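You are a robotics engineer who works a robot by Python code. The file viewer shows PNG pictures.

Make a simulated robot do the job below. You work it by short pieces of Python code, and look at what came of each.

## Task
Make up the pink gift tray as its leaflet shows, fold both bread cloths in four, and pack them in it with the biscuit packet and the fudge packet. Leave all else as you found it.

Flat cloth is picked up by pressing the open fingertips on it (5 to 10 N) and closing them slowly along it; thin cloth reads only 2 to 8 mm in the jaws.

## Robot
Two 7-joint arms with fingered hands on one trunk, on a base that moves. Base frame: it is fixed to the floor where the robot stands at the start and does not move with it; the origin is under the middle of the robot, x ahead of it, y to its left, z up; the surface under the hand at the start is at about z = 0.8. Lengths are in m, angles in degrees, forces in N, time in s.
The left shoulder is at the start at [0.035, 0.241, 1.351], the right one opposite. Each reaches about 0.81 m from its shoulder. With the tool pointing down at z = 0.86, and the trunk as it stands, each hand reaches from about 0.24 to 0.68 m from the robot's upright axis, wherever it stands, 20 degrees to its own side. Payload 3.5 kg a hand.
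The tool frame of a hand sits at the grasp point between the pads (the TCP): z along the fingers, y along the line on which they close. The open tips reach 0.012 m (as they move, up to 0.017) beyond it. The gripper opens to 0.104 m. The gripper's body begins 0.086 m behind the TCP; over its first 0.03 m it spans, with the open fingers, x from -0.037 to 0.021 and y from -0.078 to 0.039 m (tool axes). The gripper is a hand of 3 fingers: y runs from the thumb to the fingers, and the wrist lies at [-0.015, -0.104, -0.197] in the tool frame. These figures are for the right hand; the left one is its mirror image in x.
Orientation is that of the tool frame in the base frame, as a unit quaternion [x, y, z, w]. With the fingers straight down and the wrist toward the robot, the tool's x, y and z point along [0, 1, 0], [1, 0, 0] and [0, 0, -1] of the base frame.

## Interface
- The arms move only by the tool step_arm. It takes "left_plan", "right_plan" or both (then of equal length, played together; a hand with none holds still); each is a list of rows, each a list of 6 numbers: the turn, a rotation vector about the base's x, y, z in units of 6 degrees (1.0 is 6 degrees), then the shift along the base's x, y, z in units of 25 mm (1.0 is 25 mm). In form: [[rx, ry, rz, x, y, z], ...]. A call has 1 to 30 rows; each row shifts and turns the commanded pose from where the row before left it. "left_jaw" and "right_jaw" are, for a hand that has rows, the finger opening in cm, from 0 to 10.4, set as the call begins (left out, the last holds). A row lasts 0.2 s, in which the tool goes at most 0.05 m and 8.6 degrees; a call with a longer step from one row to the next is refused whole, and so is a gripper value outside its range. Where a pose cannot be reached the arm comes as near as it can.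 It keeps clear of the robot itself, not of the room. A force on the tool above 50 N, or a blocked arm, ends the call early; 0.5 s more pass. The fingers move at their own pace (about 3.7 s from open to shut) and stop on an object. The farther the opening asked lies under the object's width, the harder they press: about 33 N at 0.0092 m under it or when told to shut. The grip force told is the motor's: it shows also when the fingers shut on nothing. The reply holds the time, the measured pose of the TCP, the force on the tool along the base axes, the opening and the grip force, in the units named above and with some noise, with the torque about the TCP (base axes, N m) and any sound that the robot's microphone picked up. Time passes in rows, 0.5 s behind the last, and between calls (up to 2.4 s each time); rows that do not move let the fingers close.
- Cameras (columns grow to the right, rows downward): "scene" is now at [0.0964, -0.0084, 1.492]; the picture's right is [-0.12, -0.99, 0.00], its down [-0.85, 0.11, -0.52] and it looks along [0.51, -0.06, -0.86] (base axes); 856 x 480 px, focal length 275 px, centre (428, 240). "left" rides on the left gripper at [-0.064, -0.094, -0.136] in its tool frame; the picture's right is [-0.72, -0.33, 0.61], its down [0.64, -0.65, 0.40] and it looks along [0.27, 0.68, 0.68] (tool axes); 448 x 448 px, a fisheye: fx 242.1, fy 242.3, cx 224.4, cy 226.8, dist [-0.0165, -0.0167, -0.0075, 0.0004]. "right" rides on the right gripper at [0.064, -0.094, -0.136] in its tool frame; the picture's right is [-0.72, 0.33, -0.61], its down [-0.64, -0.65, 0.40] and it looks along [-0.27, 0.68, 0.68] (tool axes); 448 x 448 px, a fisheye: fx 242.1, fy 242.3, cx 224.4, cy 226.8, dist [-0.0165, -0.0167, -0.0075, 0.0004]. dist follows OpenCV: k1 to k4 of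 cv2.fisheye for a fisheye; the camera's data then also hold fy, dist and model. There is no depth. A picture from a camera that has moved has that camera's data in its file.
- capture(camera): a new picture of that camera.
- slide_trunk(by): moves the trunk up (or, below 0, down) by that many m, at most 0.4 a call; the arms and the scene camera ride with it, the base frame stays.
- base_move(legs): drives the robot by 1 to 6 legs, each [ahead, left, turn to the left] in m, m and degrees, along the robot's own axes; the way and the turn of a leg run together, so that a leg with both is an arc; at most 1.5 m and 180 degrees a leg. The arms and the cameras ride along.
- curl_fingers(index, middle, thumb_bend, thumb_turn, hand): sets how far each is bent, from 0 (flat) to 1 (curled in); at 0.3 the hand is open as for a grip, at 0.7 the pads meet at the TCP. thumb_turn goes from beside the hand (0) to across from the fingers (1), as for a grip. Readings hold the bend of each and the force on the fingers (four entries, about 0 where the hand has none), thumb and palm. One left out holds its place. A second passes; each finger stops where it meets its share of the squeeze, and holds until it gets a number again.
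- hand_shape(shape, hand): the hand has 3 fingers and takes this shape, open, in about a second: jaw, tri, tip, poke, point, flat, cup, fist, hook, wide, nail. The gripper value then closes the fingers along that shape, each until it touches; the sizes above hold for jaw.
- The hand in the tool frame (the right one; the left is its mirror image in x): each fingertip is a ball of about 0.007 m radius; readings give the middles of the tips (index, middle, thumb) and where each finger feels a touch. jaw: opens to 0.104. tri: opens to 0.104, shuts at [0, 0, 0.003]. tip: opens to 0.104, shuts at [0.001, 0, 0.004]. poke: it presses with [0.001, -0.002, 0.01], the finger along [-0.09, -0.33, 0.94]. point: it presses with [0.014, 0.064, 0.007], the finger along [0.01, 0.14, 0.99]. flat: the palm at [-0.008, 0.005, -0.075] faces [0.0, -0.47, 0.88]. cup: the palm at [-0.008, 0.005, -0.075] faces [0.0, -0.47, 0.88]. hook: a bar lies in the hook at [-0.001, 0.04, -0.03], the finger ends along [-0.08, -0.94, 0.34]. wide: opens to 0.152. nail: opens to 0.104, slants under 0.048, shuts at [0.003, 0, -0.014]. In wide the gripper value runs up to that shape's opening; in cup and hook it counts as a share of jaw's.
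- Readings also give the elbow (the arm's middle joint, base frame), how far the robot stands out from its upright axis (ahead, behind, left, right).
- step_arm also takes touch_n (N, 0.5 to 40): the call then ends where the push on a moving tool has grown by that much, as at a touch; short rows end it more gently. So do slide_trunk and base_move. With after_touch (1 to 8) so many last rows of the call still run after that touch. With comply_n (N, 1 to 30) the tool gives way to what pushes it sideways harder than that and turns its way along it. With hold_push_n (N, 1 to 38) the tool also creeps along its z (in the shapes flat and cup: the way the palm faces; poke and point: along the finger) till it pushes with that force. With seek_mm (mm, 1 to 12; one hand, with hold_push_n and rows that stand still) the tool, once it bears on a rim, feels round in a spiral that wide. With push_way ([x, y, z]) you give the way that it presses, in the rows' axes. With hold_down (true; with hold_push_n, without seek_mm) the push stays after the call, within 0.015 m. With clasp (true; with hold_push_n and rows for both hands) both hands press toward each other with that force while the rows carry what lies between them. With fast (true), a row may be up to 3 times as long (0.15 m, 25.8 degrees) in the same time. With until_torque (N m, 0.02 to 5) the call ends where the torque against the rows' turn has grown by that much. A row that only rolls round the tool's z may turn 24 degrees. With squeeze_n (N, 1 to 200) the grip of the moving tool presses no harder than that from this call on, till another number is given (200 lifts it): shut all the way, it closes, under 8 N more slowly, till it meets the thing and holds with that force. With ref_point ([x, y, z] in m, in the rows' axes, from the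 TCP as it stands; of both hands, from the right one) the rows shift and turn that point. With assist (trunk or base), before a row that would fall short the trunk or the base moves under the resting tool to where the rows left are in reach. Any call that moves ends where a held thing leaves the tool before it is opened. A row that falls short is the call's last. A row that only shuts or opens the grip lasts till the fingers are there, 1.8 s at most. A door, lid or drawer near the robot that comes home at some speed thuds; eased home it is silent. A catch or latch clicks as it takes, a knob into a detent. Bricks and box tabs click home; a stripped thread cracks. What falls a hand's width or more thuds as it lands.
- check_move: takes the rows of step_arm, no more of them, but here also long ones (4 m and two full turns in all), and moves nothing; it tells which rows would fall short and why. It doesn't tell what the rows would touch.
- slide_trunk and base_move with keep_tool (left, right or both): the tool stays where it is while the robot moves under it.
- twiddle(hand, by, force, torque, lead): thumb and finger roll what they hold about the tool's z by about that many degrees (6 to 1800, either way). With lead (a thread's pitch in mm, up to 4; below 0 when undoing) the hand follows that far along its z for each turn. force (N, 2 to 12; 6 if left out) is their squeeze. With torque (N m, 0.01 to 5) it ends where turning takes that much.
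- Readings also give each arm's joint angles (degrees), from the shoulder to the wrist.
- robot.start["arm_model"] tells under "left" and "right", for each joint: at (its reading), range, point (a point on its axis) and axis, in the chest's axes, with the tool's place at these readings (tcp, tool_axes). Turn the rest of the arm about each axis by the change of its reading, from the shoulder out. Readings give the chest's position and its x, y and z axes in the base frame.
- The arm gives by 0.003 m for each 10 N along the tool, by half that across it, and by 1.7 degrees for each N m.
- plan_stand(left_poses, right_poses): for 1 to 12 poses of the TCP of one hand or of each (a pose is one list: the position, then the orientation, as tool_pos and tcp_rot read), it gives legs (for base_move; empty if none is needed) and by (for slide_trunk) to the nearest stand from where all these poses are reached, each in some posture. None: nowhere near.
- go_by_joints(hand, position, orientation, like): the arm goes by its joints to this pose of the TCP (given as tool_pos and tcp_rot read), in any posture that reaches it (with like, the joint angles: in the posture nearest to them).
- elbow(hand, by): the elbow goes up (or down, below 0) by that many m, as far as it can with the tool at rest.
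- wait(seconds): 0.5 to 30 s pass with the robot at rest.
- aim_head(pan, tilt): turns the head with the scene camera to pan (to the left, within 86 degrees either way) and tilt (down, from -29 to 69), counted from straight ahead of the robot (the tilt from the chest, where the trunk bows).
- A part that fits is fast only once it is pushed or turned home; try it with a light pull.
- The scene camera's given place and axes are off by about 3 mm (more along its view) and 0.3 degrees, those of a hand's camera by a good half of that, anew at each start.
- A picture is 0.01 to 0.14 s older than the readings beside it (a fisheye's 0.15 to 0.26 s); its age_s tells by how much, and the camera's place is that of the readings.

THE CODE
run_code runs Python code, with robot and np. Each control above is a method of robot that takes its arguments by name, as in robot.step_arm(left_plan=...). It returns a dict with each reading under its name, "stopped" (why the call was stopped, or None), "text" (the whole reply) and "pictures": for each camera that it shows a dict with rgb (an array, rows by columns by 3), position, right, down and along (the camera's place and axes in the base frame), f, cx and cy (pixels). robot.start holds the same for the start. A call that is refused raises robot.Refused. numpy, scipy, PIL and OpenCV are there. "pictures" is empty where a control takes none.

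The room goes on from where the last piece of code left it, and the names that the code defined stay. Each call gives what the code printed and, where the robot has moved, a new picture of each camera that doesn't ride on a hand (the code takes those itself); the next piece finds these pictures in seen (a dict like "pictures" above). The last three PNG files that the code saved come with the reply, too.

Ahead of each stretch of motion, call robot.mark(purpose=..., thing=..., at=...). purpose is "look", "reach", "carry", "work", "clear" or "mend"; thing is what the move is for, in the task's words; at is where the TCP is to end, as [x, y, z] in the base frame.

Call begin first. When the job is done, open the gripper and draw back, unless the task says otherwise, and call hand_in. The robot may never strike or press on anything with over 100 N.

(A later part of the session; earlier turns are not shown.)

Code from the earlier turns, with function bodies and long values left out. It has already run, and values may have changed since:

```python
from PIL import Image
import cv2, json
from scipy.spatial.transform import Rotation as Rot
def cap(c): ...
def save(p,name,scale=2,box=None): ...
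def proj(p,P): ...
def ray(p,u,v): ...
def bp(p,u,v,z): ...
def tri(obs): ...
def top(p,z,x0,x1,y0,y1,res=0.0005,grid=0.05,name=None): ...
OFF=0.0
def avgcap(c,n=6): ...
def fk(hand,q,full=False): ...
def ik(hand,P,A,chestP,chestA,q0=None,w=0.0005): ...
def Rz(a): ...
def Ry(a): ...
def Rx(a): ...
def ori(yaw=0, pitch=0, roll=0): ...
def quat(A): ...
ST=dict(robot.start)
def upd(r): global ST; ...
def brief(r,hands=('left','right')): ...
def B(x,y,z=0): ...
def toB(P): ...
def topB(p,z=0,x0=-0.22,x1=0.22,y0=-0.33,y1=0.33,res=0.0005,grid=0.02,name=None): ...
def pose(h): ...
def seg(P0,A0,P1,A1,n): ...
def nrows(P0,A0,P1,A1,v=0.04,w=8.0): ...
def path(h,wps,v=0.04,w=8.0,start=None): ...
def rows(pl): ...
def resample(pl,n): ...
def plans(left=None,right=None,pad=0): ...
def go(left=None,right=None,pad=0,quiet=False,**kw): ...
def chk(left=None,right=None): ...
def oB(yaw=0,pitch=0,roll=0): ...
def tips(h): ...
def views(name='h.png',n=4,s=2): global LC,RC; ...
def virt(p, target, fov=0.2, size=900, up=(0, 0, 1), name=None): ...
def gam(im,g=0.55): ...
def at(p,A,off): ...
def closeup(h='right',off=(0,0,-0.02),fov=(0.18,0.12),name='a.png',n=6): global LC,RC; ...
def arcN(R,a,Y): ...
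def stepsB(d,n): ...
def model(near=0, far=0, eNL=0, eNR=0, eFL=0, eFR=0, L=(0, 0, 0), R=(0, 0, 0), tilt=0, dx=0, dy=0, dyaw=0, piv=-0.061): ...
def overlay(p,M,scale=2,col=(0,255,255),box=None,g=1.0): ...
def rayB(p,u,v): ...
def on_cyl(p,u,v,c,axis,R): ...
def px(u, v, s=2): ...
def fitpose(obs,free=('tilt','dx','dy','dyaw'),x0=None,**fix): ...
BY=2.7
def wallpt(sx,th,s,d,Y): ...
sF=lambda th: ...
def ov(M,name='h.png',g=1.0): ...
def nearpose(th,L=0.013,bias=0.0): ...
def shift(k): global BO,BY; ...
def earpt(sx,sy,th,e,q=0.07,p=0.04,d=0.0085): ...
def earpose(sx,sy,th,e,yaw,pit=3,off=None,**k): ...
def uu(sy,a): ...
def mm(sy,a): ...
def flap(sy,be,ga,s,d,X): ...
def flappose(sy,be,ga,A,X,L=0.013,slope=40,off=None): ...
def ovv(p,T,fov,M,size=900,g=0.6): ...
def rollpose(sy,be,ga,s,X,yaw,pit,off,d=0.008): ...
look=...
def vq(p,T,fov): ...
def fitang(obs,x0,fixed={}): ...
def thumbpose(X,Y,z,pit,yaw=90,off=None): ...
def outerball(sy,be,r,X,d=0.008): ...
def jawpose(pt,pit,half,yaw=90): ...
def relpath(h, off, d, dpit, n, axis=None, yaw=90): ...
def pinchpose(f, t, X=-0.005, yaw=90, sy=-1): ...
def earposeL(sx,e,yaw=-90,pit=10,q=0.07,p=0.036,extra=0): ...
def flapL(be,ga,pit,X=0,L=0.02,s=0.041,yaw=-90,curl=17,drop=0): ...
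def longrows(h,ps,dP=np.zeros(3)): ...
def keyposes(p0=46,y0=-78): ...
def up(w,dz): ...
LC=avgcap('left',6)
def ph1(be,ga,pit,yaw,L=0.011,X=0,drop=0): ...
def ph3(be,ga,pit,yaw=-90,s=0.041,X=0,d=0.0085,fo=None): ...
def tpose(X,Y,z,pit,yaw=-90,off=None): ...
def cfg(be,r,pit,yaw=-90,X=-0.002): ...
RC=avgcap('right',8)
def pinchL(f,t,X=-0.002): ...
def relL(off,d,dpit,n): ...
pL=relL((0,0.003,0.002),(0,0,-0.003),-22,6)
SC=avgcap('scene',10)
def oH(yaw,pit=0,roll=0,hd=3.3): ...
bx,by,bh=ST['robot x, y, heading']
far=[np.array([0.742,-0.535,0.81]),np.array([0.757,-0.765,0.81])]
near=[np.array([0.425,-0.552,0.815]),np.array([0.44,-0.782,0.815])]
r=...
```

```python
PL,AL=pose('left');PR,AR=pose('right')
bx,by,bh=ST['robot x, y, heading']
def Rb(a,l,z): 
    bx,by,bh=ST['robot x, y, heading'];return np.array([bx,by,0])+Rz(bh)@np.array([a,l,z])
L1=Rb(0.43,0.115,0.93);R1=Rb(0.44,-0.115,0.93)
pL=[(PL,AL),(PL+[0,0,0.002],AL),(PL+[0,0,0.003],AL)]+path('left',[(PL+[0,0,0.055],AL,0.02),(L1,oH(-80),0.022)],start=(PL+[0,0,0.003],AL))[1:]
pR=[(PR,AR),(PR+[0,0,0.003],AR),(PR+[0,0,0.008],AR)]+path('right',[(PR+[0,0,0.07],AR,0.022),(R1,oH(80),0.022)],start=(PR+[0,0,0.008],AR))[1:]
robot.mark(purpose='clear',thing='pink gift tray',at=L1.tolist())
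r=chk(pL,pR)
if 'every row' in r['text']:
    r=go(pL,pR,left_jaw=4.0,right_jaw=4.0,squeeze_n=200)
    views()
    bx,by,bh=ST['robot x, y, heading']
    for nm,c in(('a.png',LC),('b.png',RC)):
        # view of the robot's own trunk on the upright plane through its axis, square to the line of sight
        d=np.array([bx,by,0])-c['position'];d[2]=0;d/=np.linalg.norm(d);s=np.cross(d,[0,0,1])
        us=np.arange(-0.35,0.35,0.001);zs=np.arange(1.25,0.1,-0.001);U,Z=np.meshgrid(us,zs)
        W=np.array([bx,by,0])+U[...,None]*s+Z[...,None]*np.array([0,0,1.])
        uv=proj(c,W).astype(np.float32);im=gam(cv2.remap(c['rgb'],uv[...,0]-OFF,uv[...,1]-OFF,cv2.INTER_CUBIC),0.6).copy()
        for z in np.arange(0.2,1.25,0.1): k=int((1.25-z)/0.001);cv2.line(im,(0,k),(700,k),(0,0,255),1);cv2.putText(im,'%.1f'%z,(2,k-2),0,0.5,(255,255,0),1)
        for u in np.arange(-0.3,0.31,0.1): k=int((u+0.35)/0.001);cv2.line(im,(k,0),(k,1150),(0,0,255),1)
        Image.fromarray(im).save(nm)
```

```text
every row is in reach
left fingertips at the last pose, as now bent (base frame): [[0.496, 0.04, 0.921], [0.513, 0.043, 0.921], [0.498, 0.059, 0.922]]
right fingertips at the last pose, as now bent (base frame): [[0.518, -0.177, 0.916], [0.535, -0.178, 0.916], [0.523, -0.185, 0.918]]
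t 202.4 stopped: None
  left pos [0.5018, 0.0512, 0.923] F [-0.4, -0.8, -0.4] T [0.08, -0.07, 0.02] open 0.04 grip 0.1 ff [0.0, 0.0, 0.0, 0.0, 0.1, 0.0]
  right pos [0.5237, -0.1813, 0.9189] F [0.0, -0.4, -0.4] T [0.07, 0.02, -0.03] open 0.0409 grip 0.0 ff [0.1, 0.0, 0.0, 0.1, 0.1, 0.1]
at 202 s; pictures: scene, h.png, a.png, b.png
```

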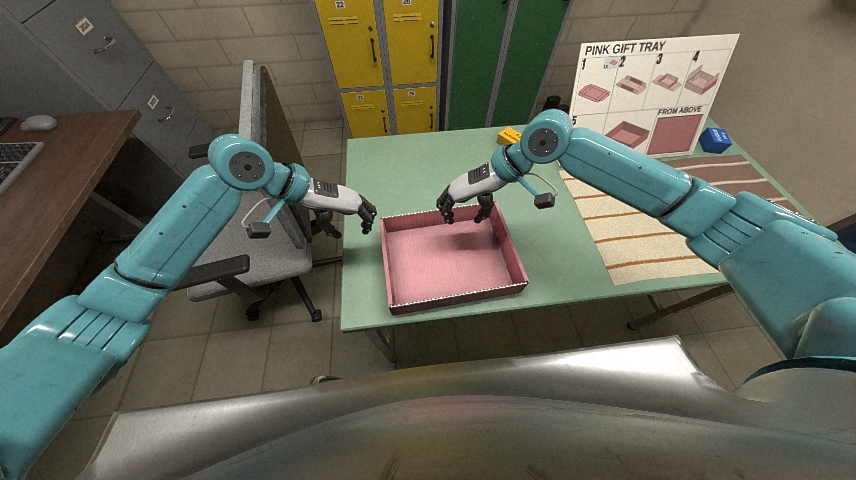

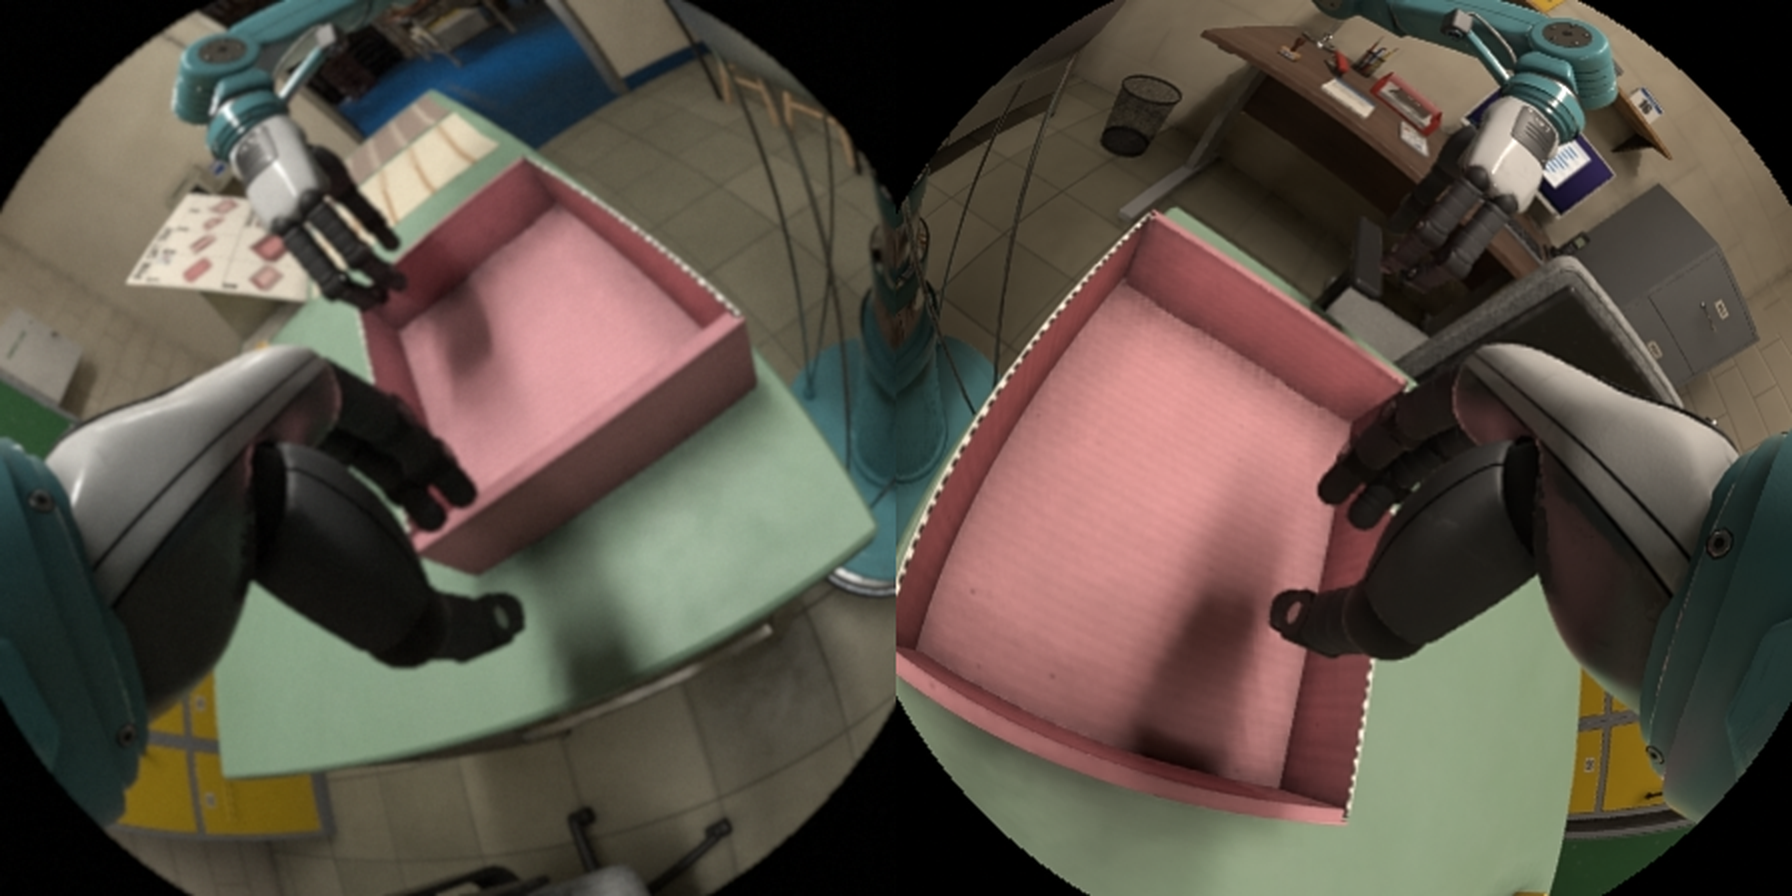

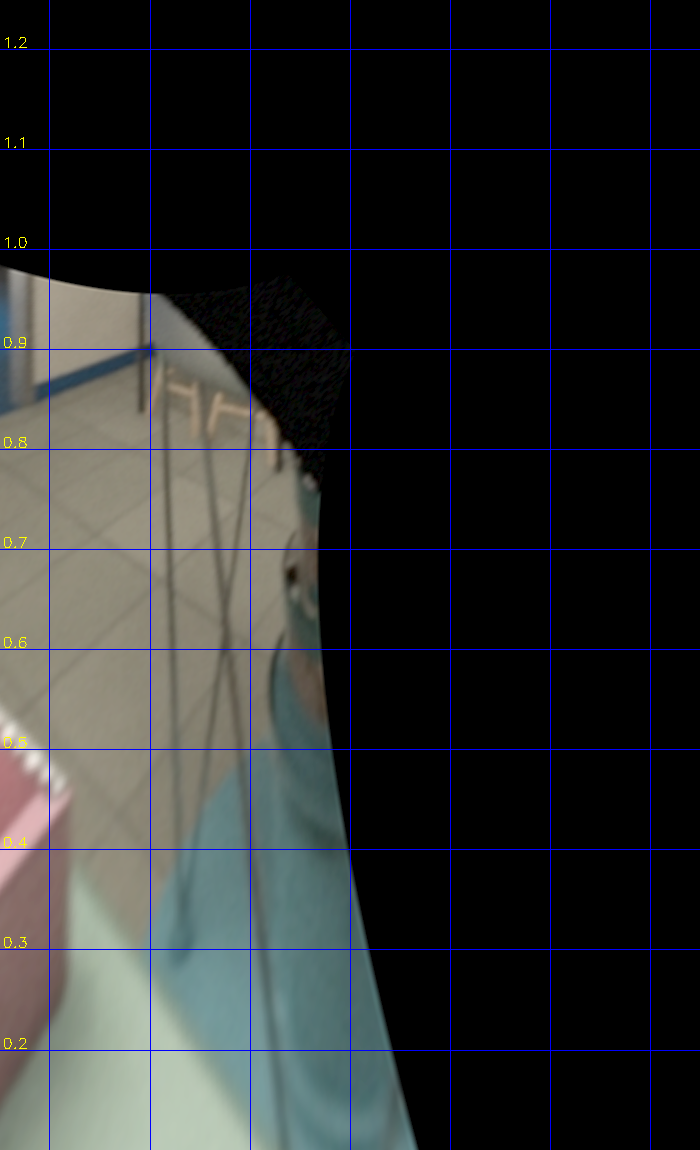

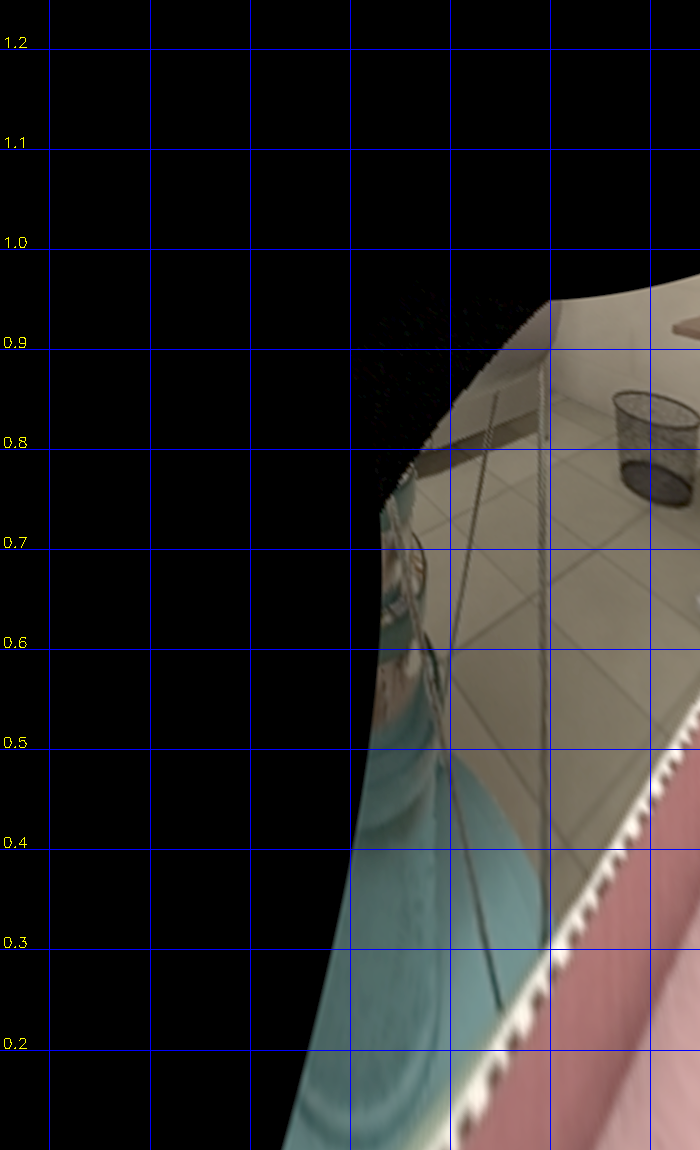

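```python
def leg(x,y,h):
    bx,by,bh=ST['robot x, y, heading'];d=Rz(bh).T@np.array([x-bx,y-by,0]);return [float(d[0]),float(d[1]),float(h-bh)]
lg=leg(0.158,-0.675,3.6);lg[2]=0;print(lg)
robot.mark(purpose='reach',thing='cream bread cloth',at=[0.59,-0.535,0.92])
r=upd(robot.base_move(legs=[lg]));brief(r);print(r['robot x, y, heading'],r['stands out'])
views()
SC=avgcap('scene',10)
top(SC,0.803,0.3,1.0,-1.2,-0.3,0.0008,0.05,'a.png');
```

```text
[0.04242428590202356, -0.5870221971660897, 0]
t 206.1 stopped: None
  left pos [0.5819, -0.5295, 0.9225] F [-0.4, -0.5, -0.1] T [0.06, -0.06, 0.04] open 0.04 grip 0.0 ff [0.0, 0.0, 0.0, 0.0, 0.0, 0.0]
  right pos [0.6038, -0.7619, 0.9183] F [0.1, 0.0, -0.4] T [0.03, 0.04, 0.0] open 0.0409 grip 0.1 ff [0.0, 0.1, 0.0, 0.0, 0.0, 0.0]
[0.1551, -0.6696, 3.6] [0.5, 0.24, 0.47, 0.5]
at 206 s; pictures: scene, h.png, a.png
```

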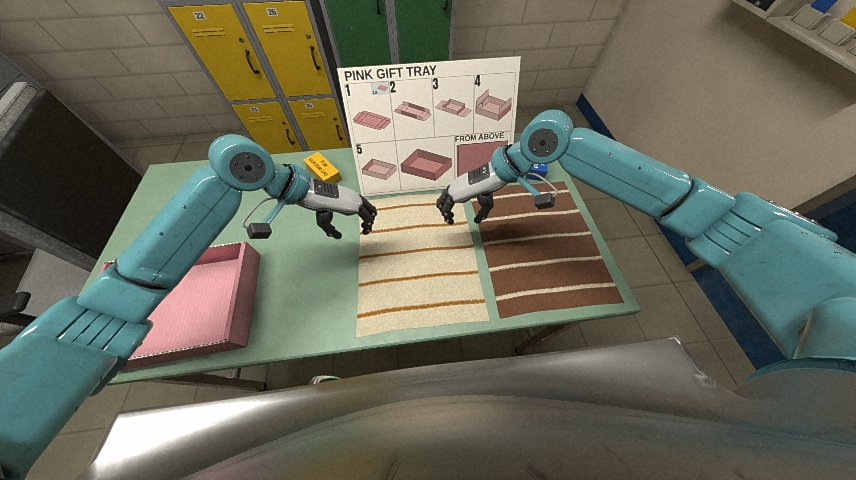

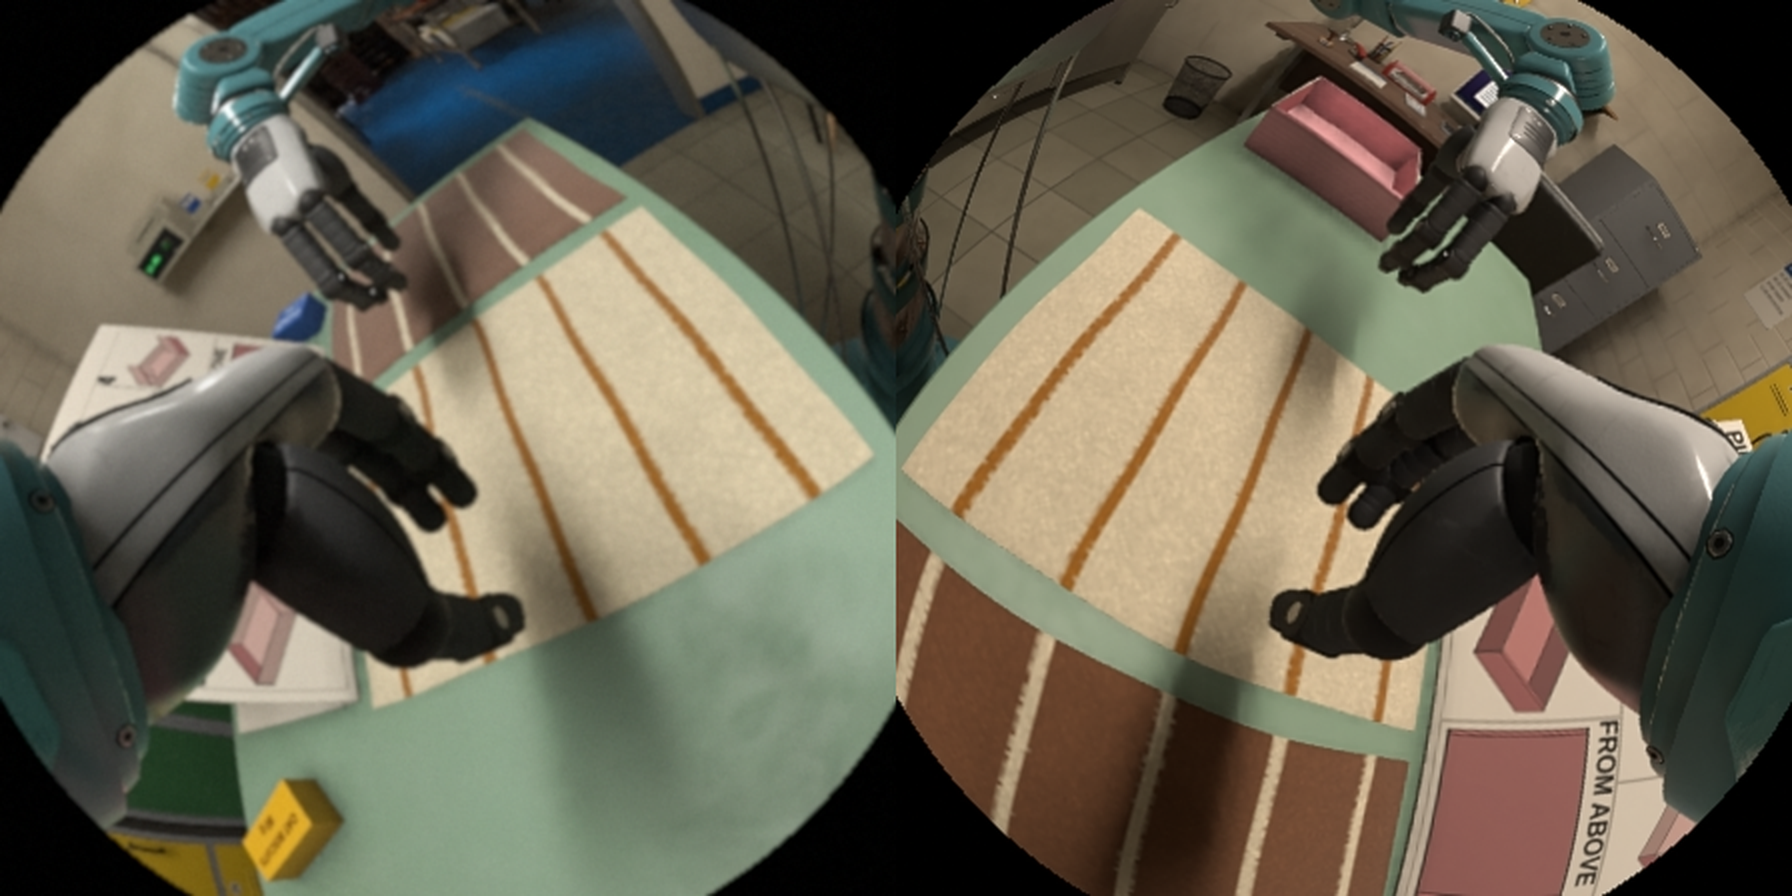

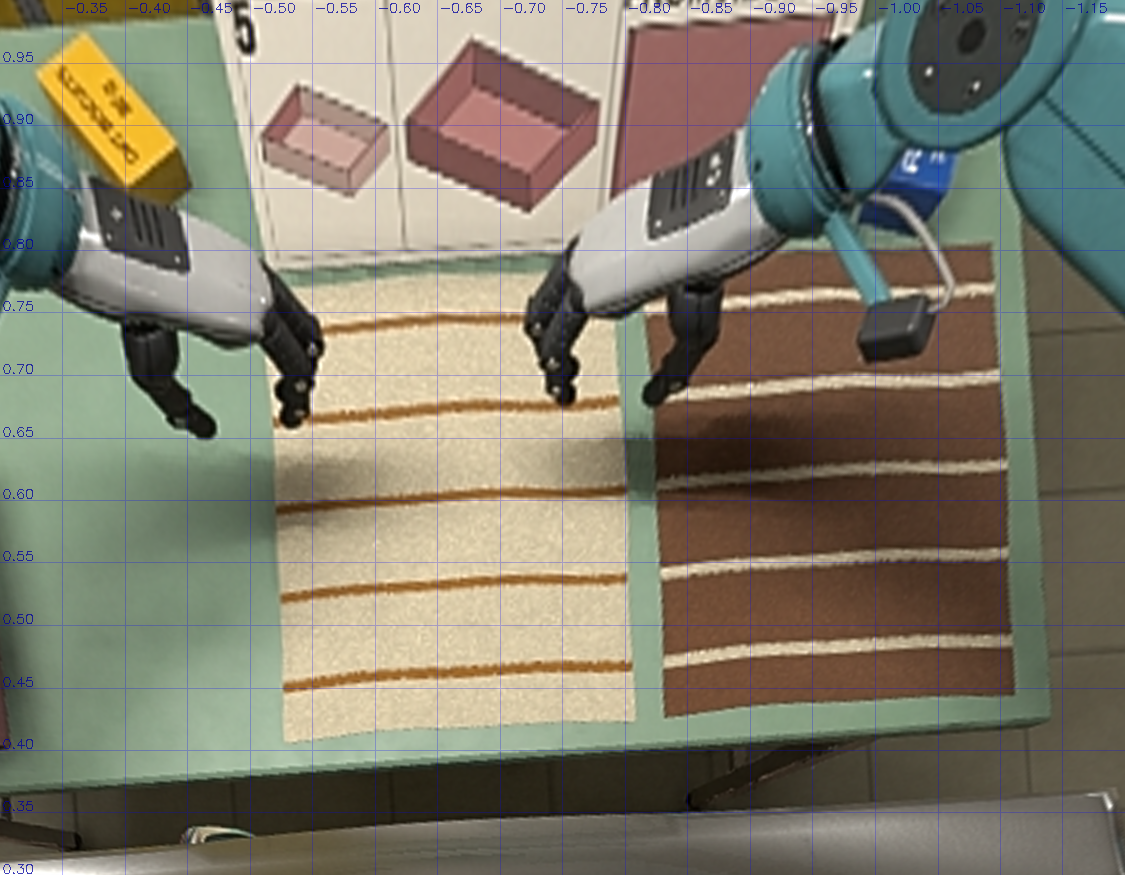

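```python
def T2(*o):
    A_=np.zeros((3,3));b=np.zeros(3)
    for p,u,v in o:
        d=ray(p,u,v);d=d/np.linalg.norm(d);Mx=np.eye(3)-np.outer(d,d);A_+=Mx;b+=Mx@p['position']
    return np.linalg.solve(A_,b)
print('NL',T2(px(873,457),px(1140,208)).round(4),'NR',T2(px(640,208),px(902,469)).round(4))
for n,o in(('NL',px(873,457)),('NL',px(1140,208)),('NR',px(640,208)),('NR',px(902,469)),('FL',px(372,708)),('FR',px(1416,730)),('leafBL',px(357,700)),('leafB',px(1424,730)),('brownFL',px(1409,761)),('brownNL',px(627,197))):
    print(n,bp(*o,0.802).round(4))
print('leaf top right',T2(px(100,326),(SC,520,57)).round(3))
top(LC,0.802,0.35,0.85,-0.85,-0.42,0.0006,0.02,'a.png');top(RC,0.802,0.35,0.85,-0.9,-0.47,0.0006,0.02,'b.png')
Image.fromarray(np.hstack([np.array(Image.open('a.png')),np.array(Image.open('b.png'))])).save('a.png')
save(SC,'b.png',5,(330,50,530,200))
```

```text
NL [ 0.4003 -0.5231  0.8008] NR [ 0.4192 -0.8043  0.8025]
NL [ 0.4001 -0.5229  0.802 ]
NL [ 0.4016 -0.5249  0.802 ]
NR [ 0.4185 -0.8053  0.802 ]
NR [ 0.4196 -0.8042  0.802 ]
FL [ 0.7628 -0.505   0.802 ]
FR [ 0.7793 -0.7835  0.802 ]
leafBL [ 0.7781 -0.5138  0.802 ]
leafB [ 0.7873 -0.7815  0.802 ]
brownFL [ 0.7795 -0.8077  0.802 ]
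brownNL [ 0.4191 -0.8302  0.802 ]
leaf top right [ 0.955 -0.924  1.067]
at 206 s; pictures: a.png, b.png
```

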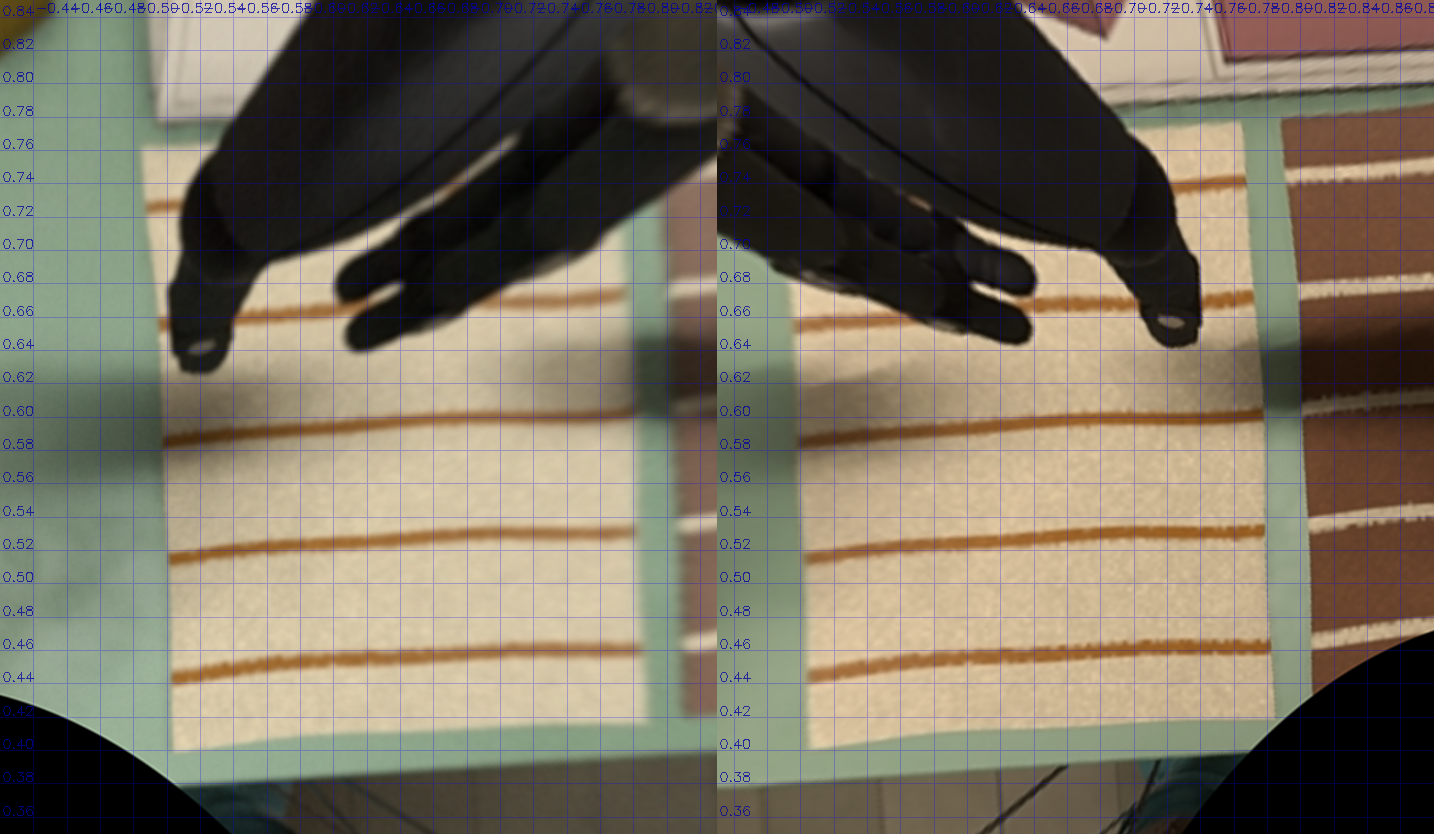

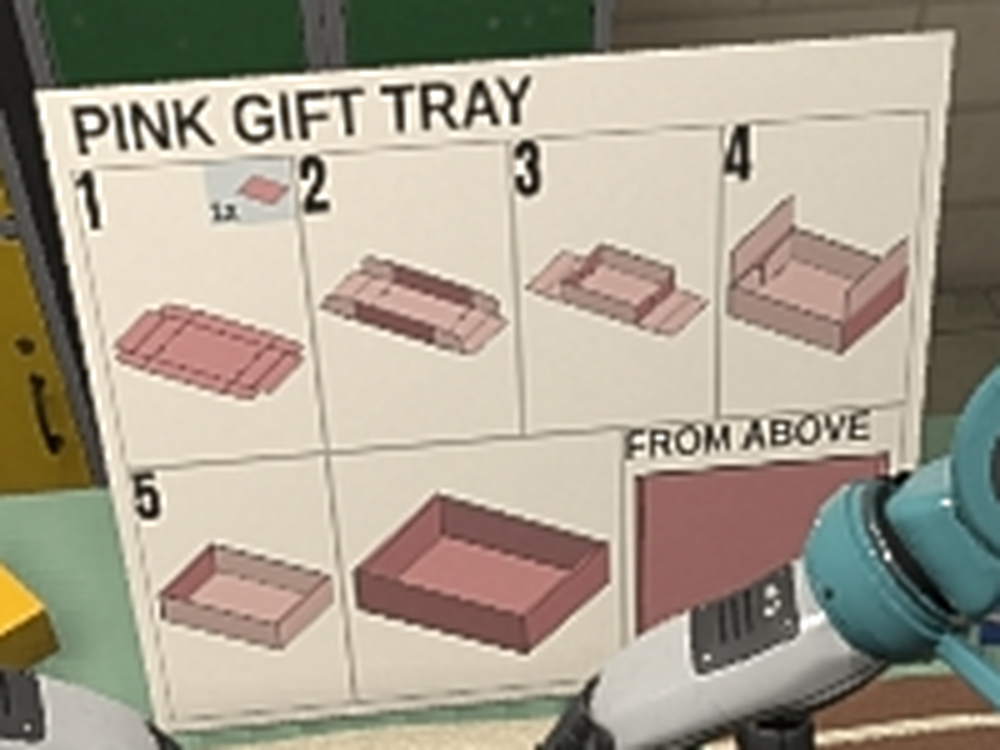

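```python
class Cl:
    def __init__(s,NL,NR,FL,FR):
        s.NL,s.NR,s.FL,s.FR=[np.array(list(p)[:2]+[0.]) for p in(NL,NR,FL,FR)]
        s.c=(s.NL+s.NR+s.FL+s.FR)/4;u=(s.FL+s.FR-s.NL-s.NR);s.len=np.linalg.norm(u)/2;s.u=u/np.linalg.norm(u);s.v=np.cross([0,0,1.],s.u)
        s.wid=((s.NL+s.FL-s.NR-s.FR)/2)@s.v;s.hd=np.degrees(np.arctan2(s.u[1],s.u[0]))
C=Cl((0.4003,-0.523),(0.419,-0.8045),(0.7628,-0.505),(0.7793,-0.7835));print(C.c,C.len,C.wid,C.hd)
Z=np.array([0,0,1.])
def farpinch(C,du=0.021,dv=0.042,z=0.8155,yaw=84,roll=3):
    return {'left':(C.FL-C.u*du-C.v*dv+Z*z,ori(C.hd-yaw,0,-roll)),'right':(C.FR-C.u*du+C.v*dv+Z*z,ori(C.hd+yaw,0,roll))}
G=farpinch(C)
for h in G: print(h,G[h][0].round(3),(G[h][1]@np.array([0,-0.104,-0.197])).round(3))
for yaw,roll in((84,3),(84,-3),(80,-4),(80,-8)):
    G=farpinch(C,yaw=yaw,roll=roll);kw={}
    for h,s in(('left',-1),('right',1)):
        P,A=G[h];P2=P+C.v*s*0.022
        kw[h+'_plan']=longrows(h,[(P,A),(P2,A),(P2-C.u*0.16+Z*0.12,A),(P2-C.u*0.33+Z*0.01,A)])
    print(yaw,roll,(G['right'][1]@np.array([0,-0.104,-0.197])).round(3),robot.check_move(**kw)['text'].split('fingertips')[0][:400])
```

```text
[ 0.59035 -0.654    0.     ] 0.3619256967942453 0.2805415611528759 3.088503989574965
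left [ 0.744 -0.548  0.816] [-0.006  0.104  0.197]
right [ 0.756 -0.743  0.816] [ 0.005 -0.104  0.197]
84 3 [ 0.005 -0.104  0.197] left hand would fall short: row 1, 2 (row 1: the arm is stretched; short by 0.025 m and 1.0 degrees; another posture of the arm reaches the last pose; with assist the robot looks for a place from which the rows are in reach)
right hand would fall short: row 1, 2 (row 1: the arm is stretched; short by 0.022 m and 1.0 degrees; another posture of the arm reaches the last pose; with assist the robot l
84 -3 [-0.016 -0.103  0.197] left hand would fall short: row 1, 2 (row 1: the arm is stretched; short by 0.007 m and 0.0 degrees; another posture of the arm reaches the last pose; with assist the robot looks for a place from which the rows are in reach)
right hand would fall short: row 1, 2 (row 1: the arm is stretched; short by 0.005 m and 0.0 degrees; another posture of the arm reaches the last pose; with assist the robot l
80 -4 [-0.026 -0.102  0.197] every row is in reach
left 
80 -8 [-0.04  -0.1    0.195] every row is in reach
left
at 206 s; pictures: scene
```

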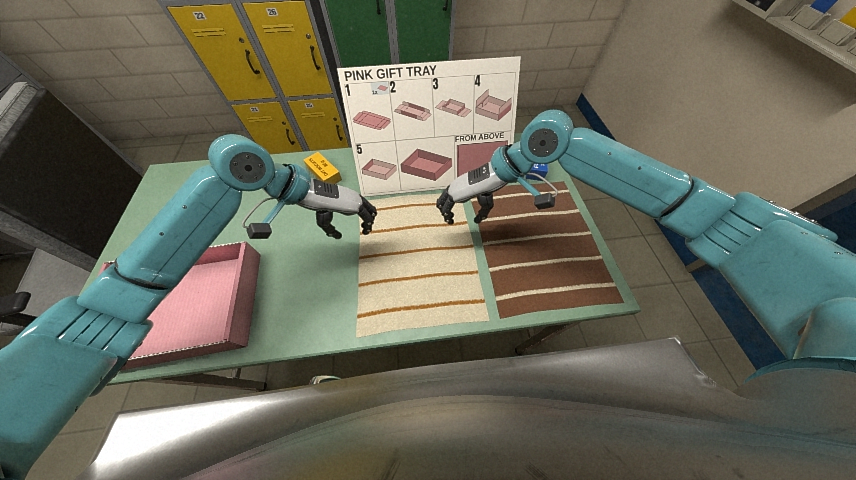

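```python
G=farpinch(C,du=0.024,dv=0.041,z=0.818,yaw=78,roll=-6)
pp={h:path(h,[(G[h][0]-C.u*0.03+Z*0.045,G[h][1],0.035),(G[h][0]+Z*0.008,None,0.022),(G[h][0],None,0.008)]) for h in G}
robot.mark(purpose='reach',thing='cream bread cloth',at=G['right'][0].tolist())
r=chk(pp['left'],pp['right'])
if 'every row' in r['text']:
    r=go(pp['left'],pp['right'],left_jaw=4.5,right_jaw=4.5)
    rw=[[0,0,0,0,0,-0.0015/0.025]]*2+[[0]*6]*2
    r=upd(robot.step_arm(left_plan=rw,right_plan=rw,hold_push_n=7,push_way=[0,0,-1]));brief(r)
    views()
```

```text
every row is in reach
left fingertips at the last pose, as now bent (base frame): [[0.742, -0.574, 0.814], [0.758, -0.571, 0.816], [0.733, -0.52, 0.816]]
right fingertips at the last pose, as now bent (base frame): [[0.752, -0.716, 0.813], [0.768, -0.719, 0.815], [0.749, -0.772, 0.815]]
t 209.0 stopped: None
  left pos [0.7407, -0.5468, 0.8193] F [-1.1, 0.1, 0.2] T [0.01, -0.15, 0.08] open 0.0447 grip 0.1 ff [0.0, 0.0, 0.0, 0.0, 0.0, 0.0]
  right pos [0.7527, -0.7436, 0.8177] F [0.7, -0.1, 0.1] T [0.01, 0.09, 0.04] open 0.0449 grip 0.2 ff [0.0, 0.0, 0.0, 0.1, 0.0, 0.0]
t 210.3 stopped: None
  left pos [0.7406, -0.5484, 0.8126] F [-2.2, 0.1, 8.1] T [0.1, 0.0, 0.07] open 0.0447 grip 0.0 ff [0.0, 0.0, 0.0, 0.0, 0.0, 0.1]
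  right pos [0.7529, -0.7436, 0.813] F [-1.1, 0.0, 7.5] T [0.03, 0.0, -0.04] open 0.0452 grip 0.0 ff [1.1, 0.0, 0.0, 0.0, 0.0, 0.1]
  >> left_mean force: [-1.09, 0.06, 6.92]
  >> right_mean force: [-1.25, -0.44, 8.04]
at 210 s; pictures: scene, h.png
```

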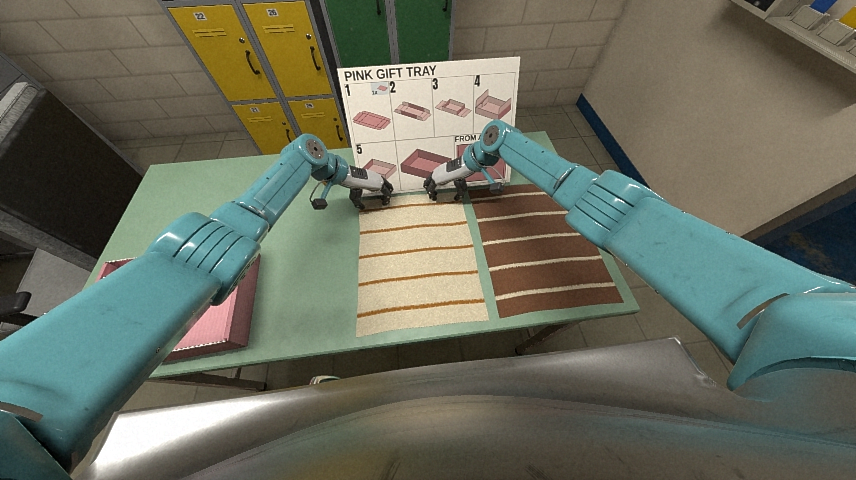

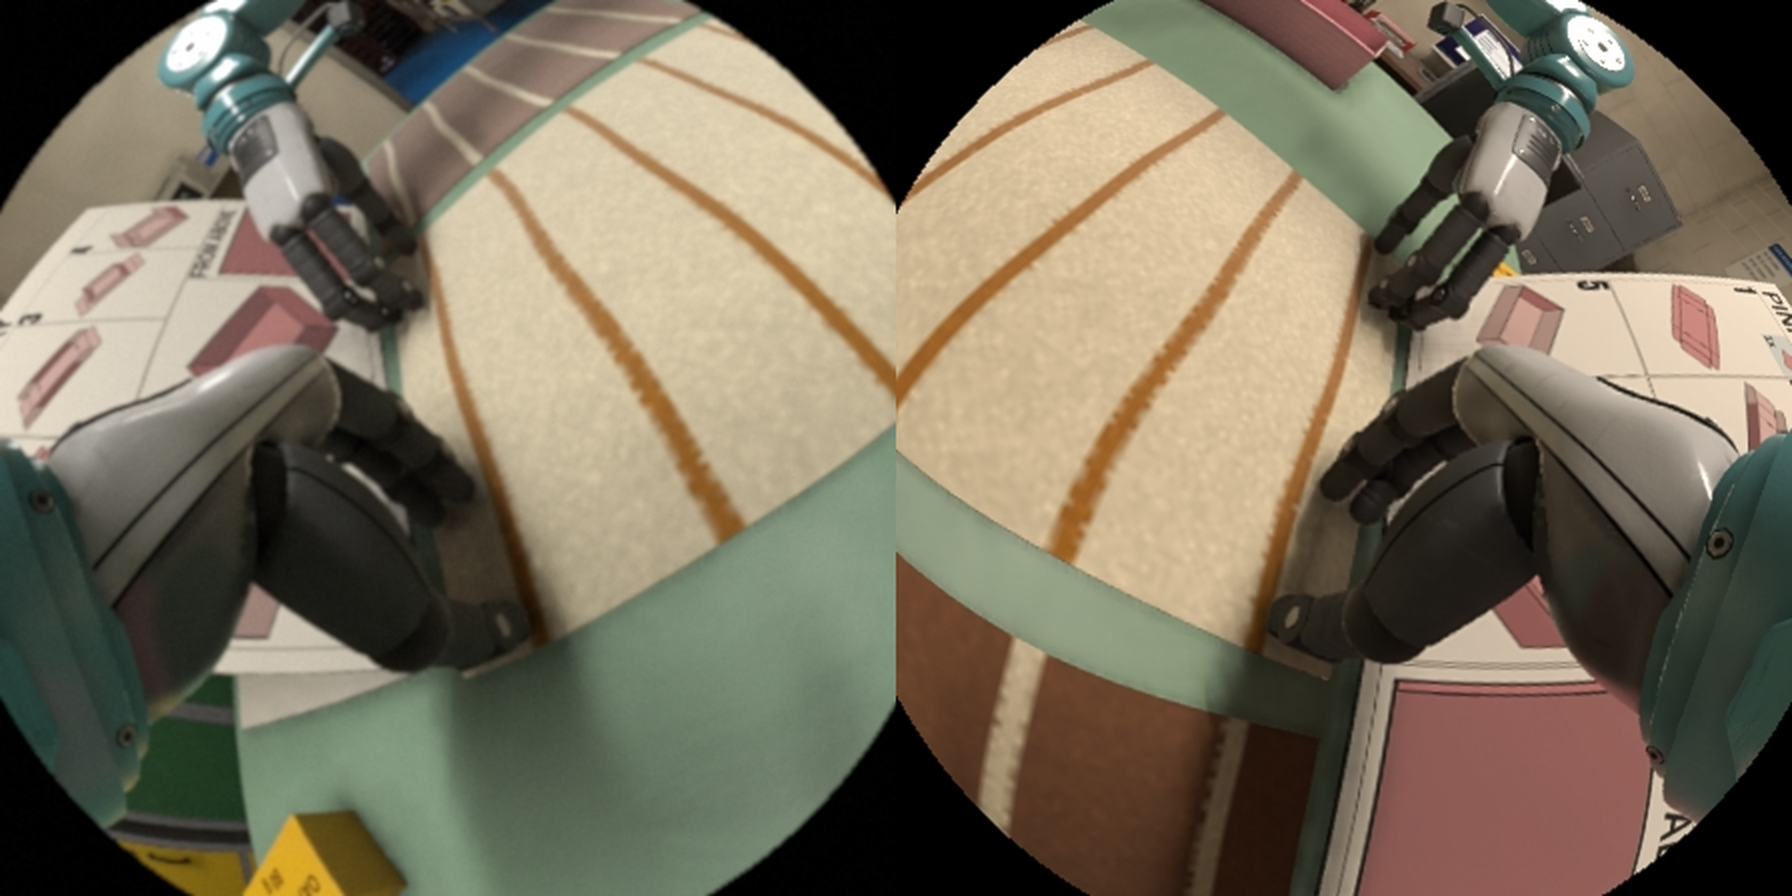

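```python
def srows(d,n,pad=0): return [np.r_[0,0,0,np.array(d,float)/n/0.025].tolist()]*n+[[0]*6]*pad
robot.mark(purpose='work',thing='cream bread cloth',at=(pose('right')[0]+C.v*0.02).tolist())
r=upd(robot.step_arm(left_plan=srows(-C.v*0.02,8,2),right_plan=srows(C.v*0.02,8,2),left_jaw=0,right_jaw=0,hold_push_n=7,push_way=[0,0,-1]));brief(r)
print(r['left_fingertips'],r['right_fingertips'])
views()
```

```text
t 212.8 stopped: None
  left pos [0.7415, -0.5676, 0.8121] F [0.5, -0.2, 3.4] T [0.01, -0.02, 0.04] open 0.0 grip 32.9 ff [0.0, 0.1, 0.0, 0.1, 0.0, 0.0]
  right pos [0.7527, -0.7213, 0.8147] F [-0.2, 1.2, 9.2] T [0.0, -0.08, -0.02] open 0.0 grip 32.6 ff [0.0, 0.0, 0.1, 0.0, 0.0, 0.0]
  >> left_mean force: [0.2, -0.03, 5.48]
  >> right_mean force: [0.06, 0.29, 8.38]
[[-0.0056, -0.0002, 0.0023], [0.0113, -0.0002, 0.0036], [0.0015, 0.0049, 0.0012]] [[0.0049, 0.003, 0.0047], [-0.0093, 0.0025, 0.0034], [-0.0014, -0.0111, 0.0027]]
at 213 s; pictures: scene, h.png
```

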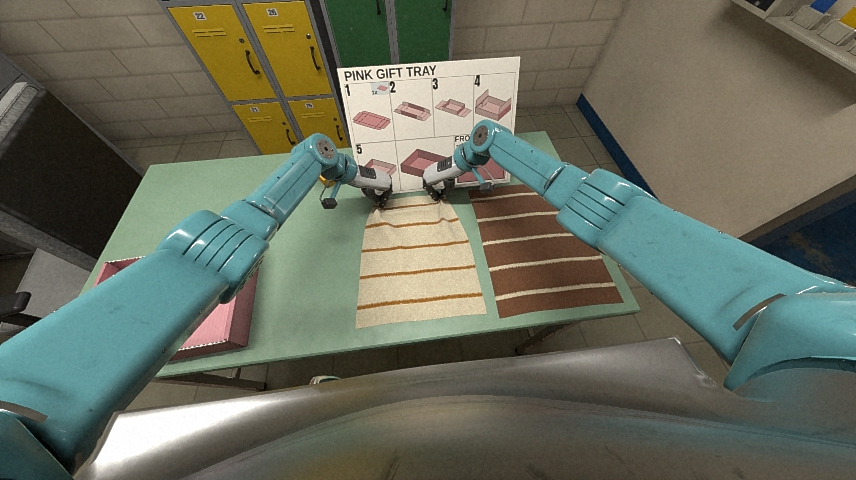

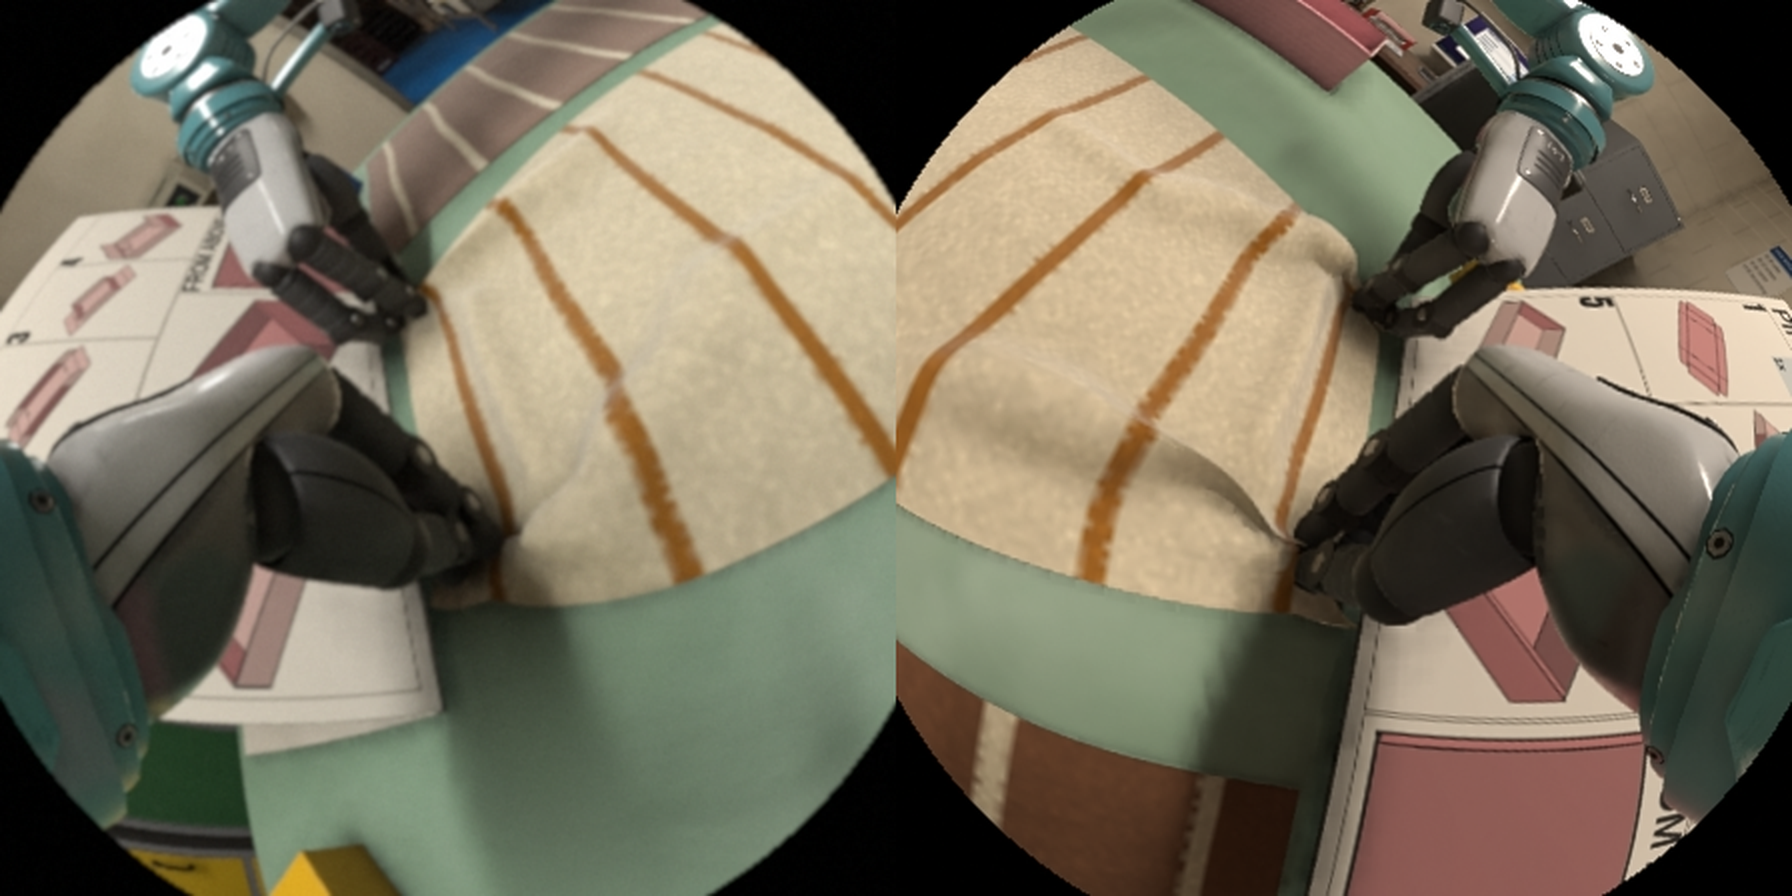

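```python
P0={h:pose(h) for h in('left','right')}
pts=[(0.004,0.012),(0.02,0.035),(0.045,0.063),(0.075,0.09),(0.11,0.115),(0.15,0.128),(0.19,0.118)]
AH={'left':ori(C.hd-80,0,4),'right':ori(C.hd+80,0,-4)}
pp={h:path(h,[(P0[h][0]-C.u*a+Z*z,P0[h][1] if i<2 else AH[h],0.025) for i,(a,z) in enumerate(pts)]) for h in P0}
robot.mark(purpose='work',thing='cream bread cloth',at=(P0['right'][0]-C.u*0.31).tolist())
r=chk(pp['left'],pp['right'])
if 'every row' in r['text']:
    r=go(pp['left'],pp['right'])
    views()
```

```text
every row is in reach
left fingertips at the last pose, as now bent (base frame): [[0.545, -0.579, 0.924], [0.562, -0.575, 0.925], [0.553, -0.581, 0.926]]
right fingertips at the last pose, as now bent (base frame): [[0.556, -0.731, 0.923], [0.573, -0.733, 0.925], [0.562, -0.743, 0.925]]
t 216.2 stopped: None
  left pos [0.5511, -0.5776, 0.9279] F [0.2, -0.3, 0.5] T [0.06, 0.05, -0.01] open 0.0 grip 24.8 ff [0.1, 0.1, 0.0, 0.1, 0.1, 0.0]
  right pos [0.5614, -0.734, 0.9282] F [0.1, -0.4, -0.3] T [0.05, 0.02, 0.0] open 0.0 grip 33.0 ff [0.1, 0.0, 0.1, 0.0, 0.1, 0.0]
at 217 s; pictures: scene, h.png
```

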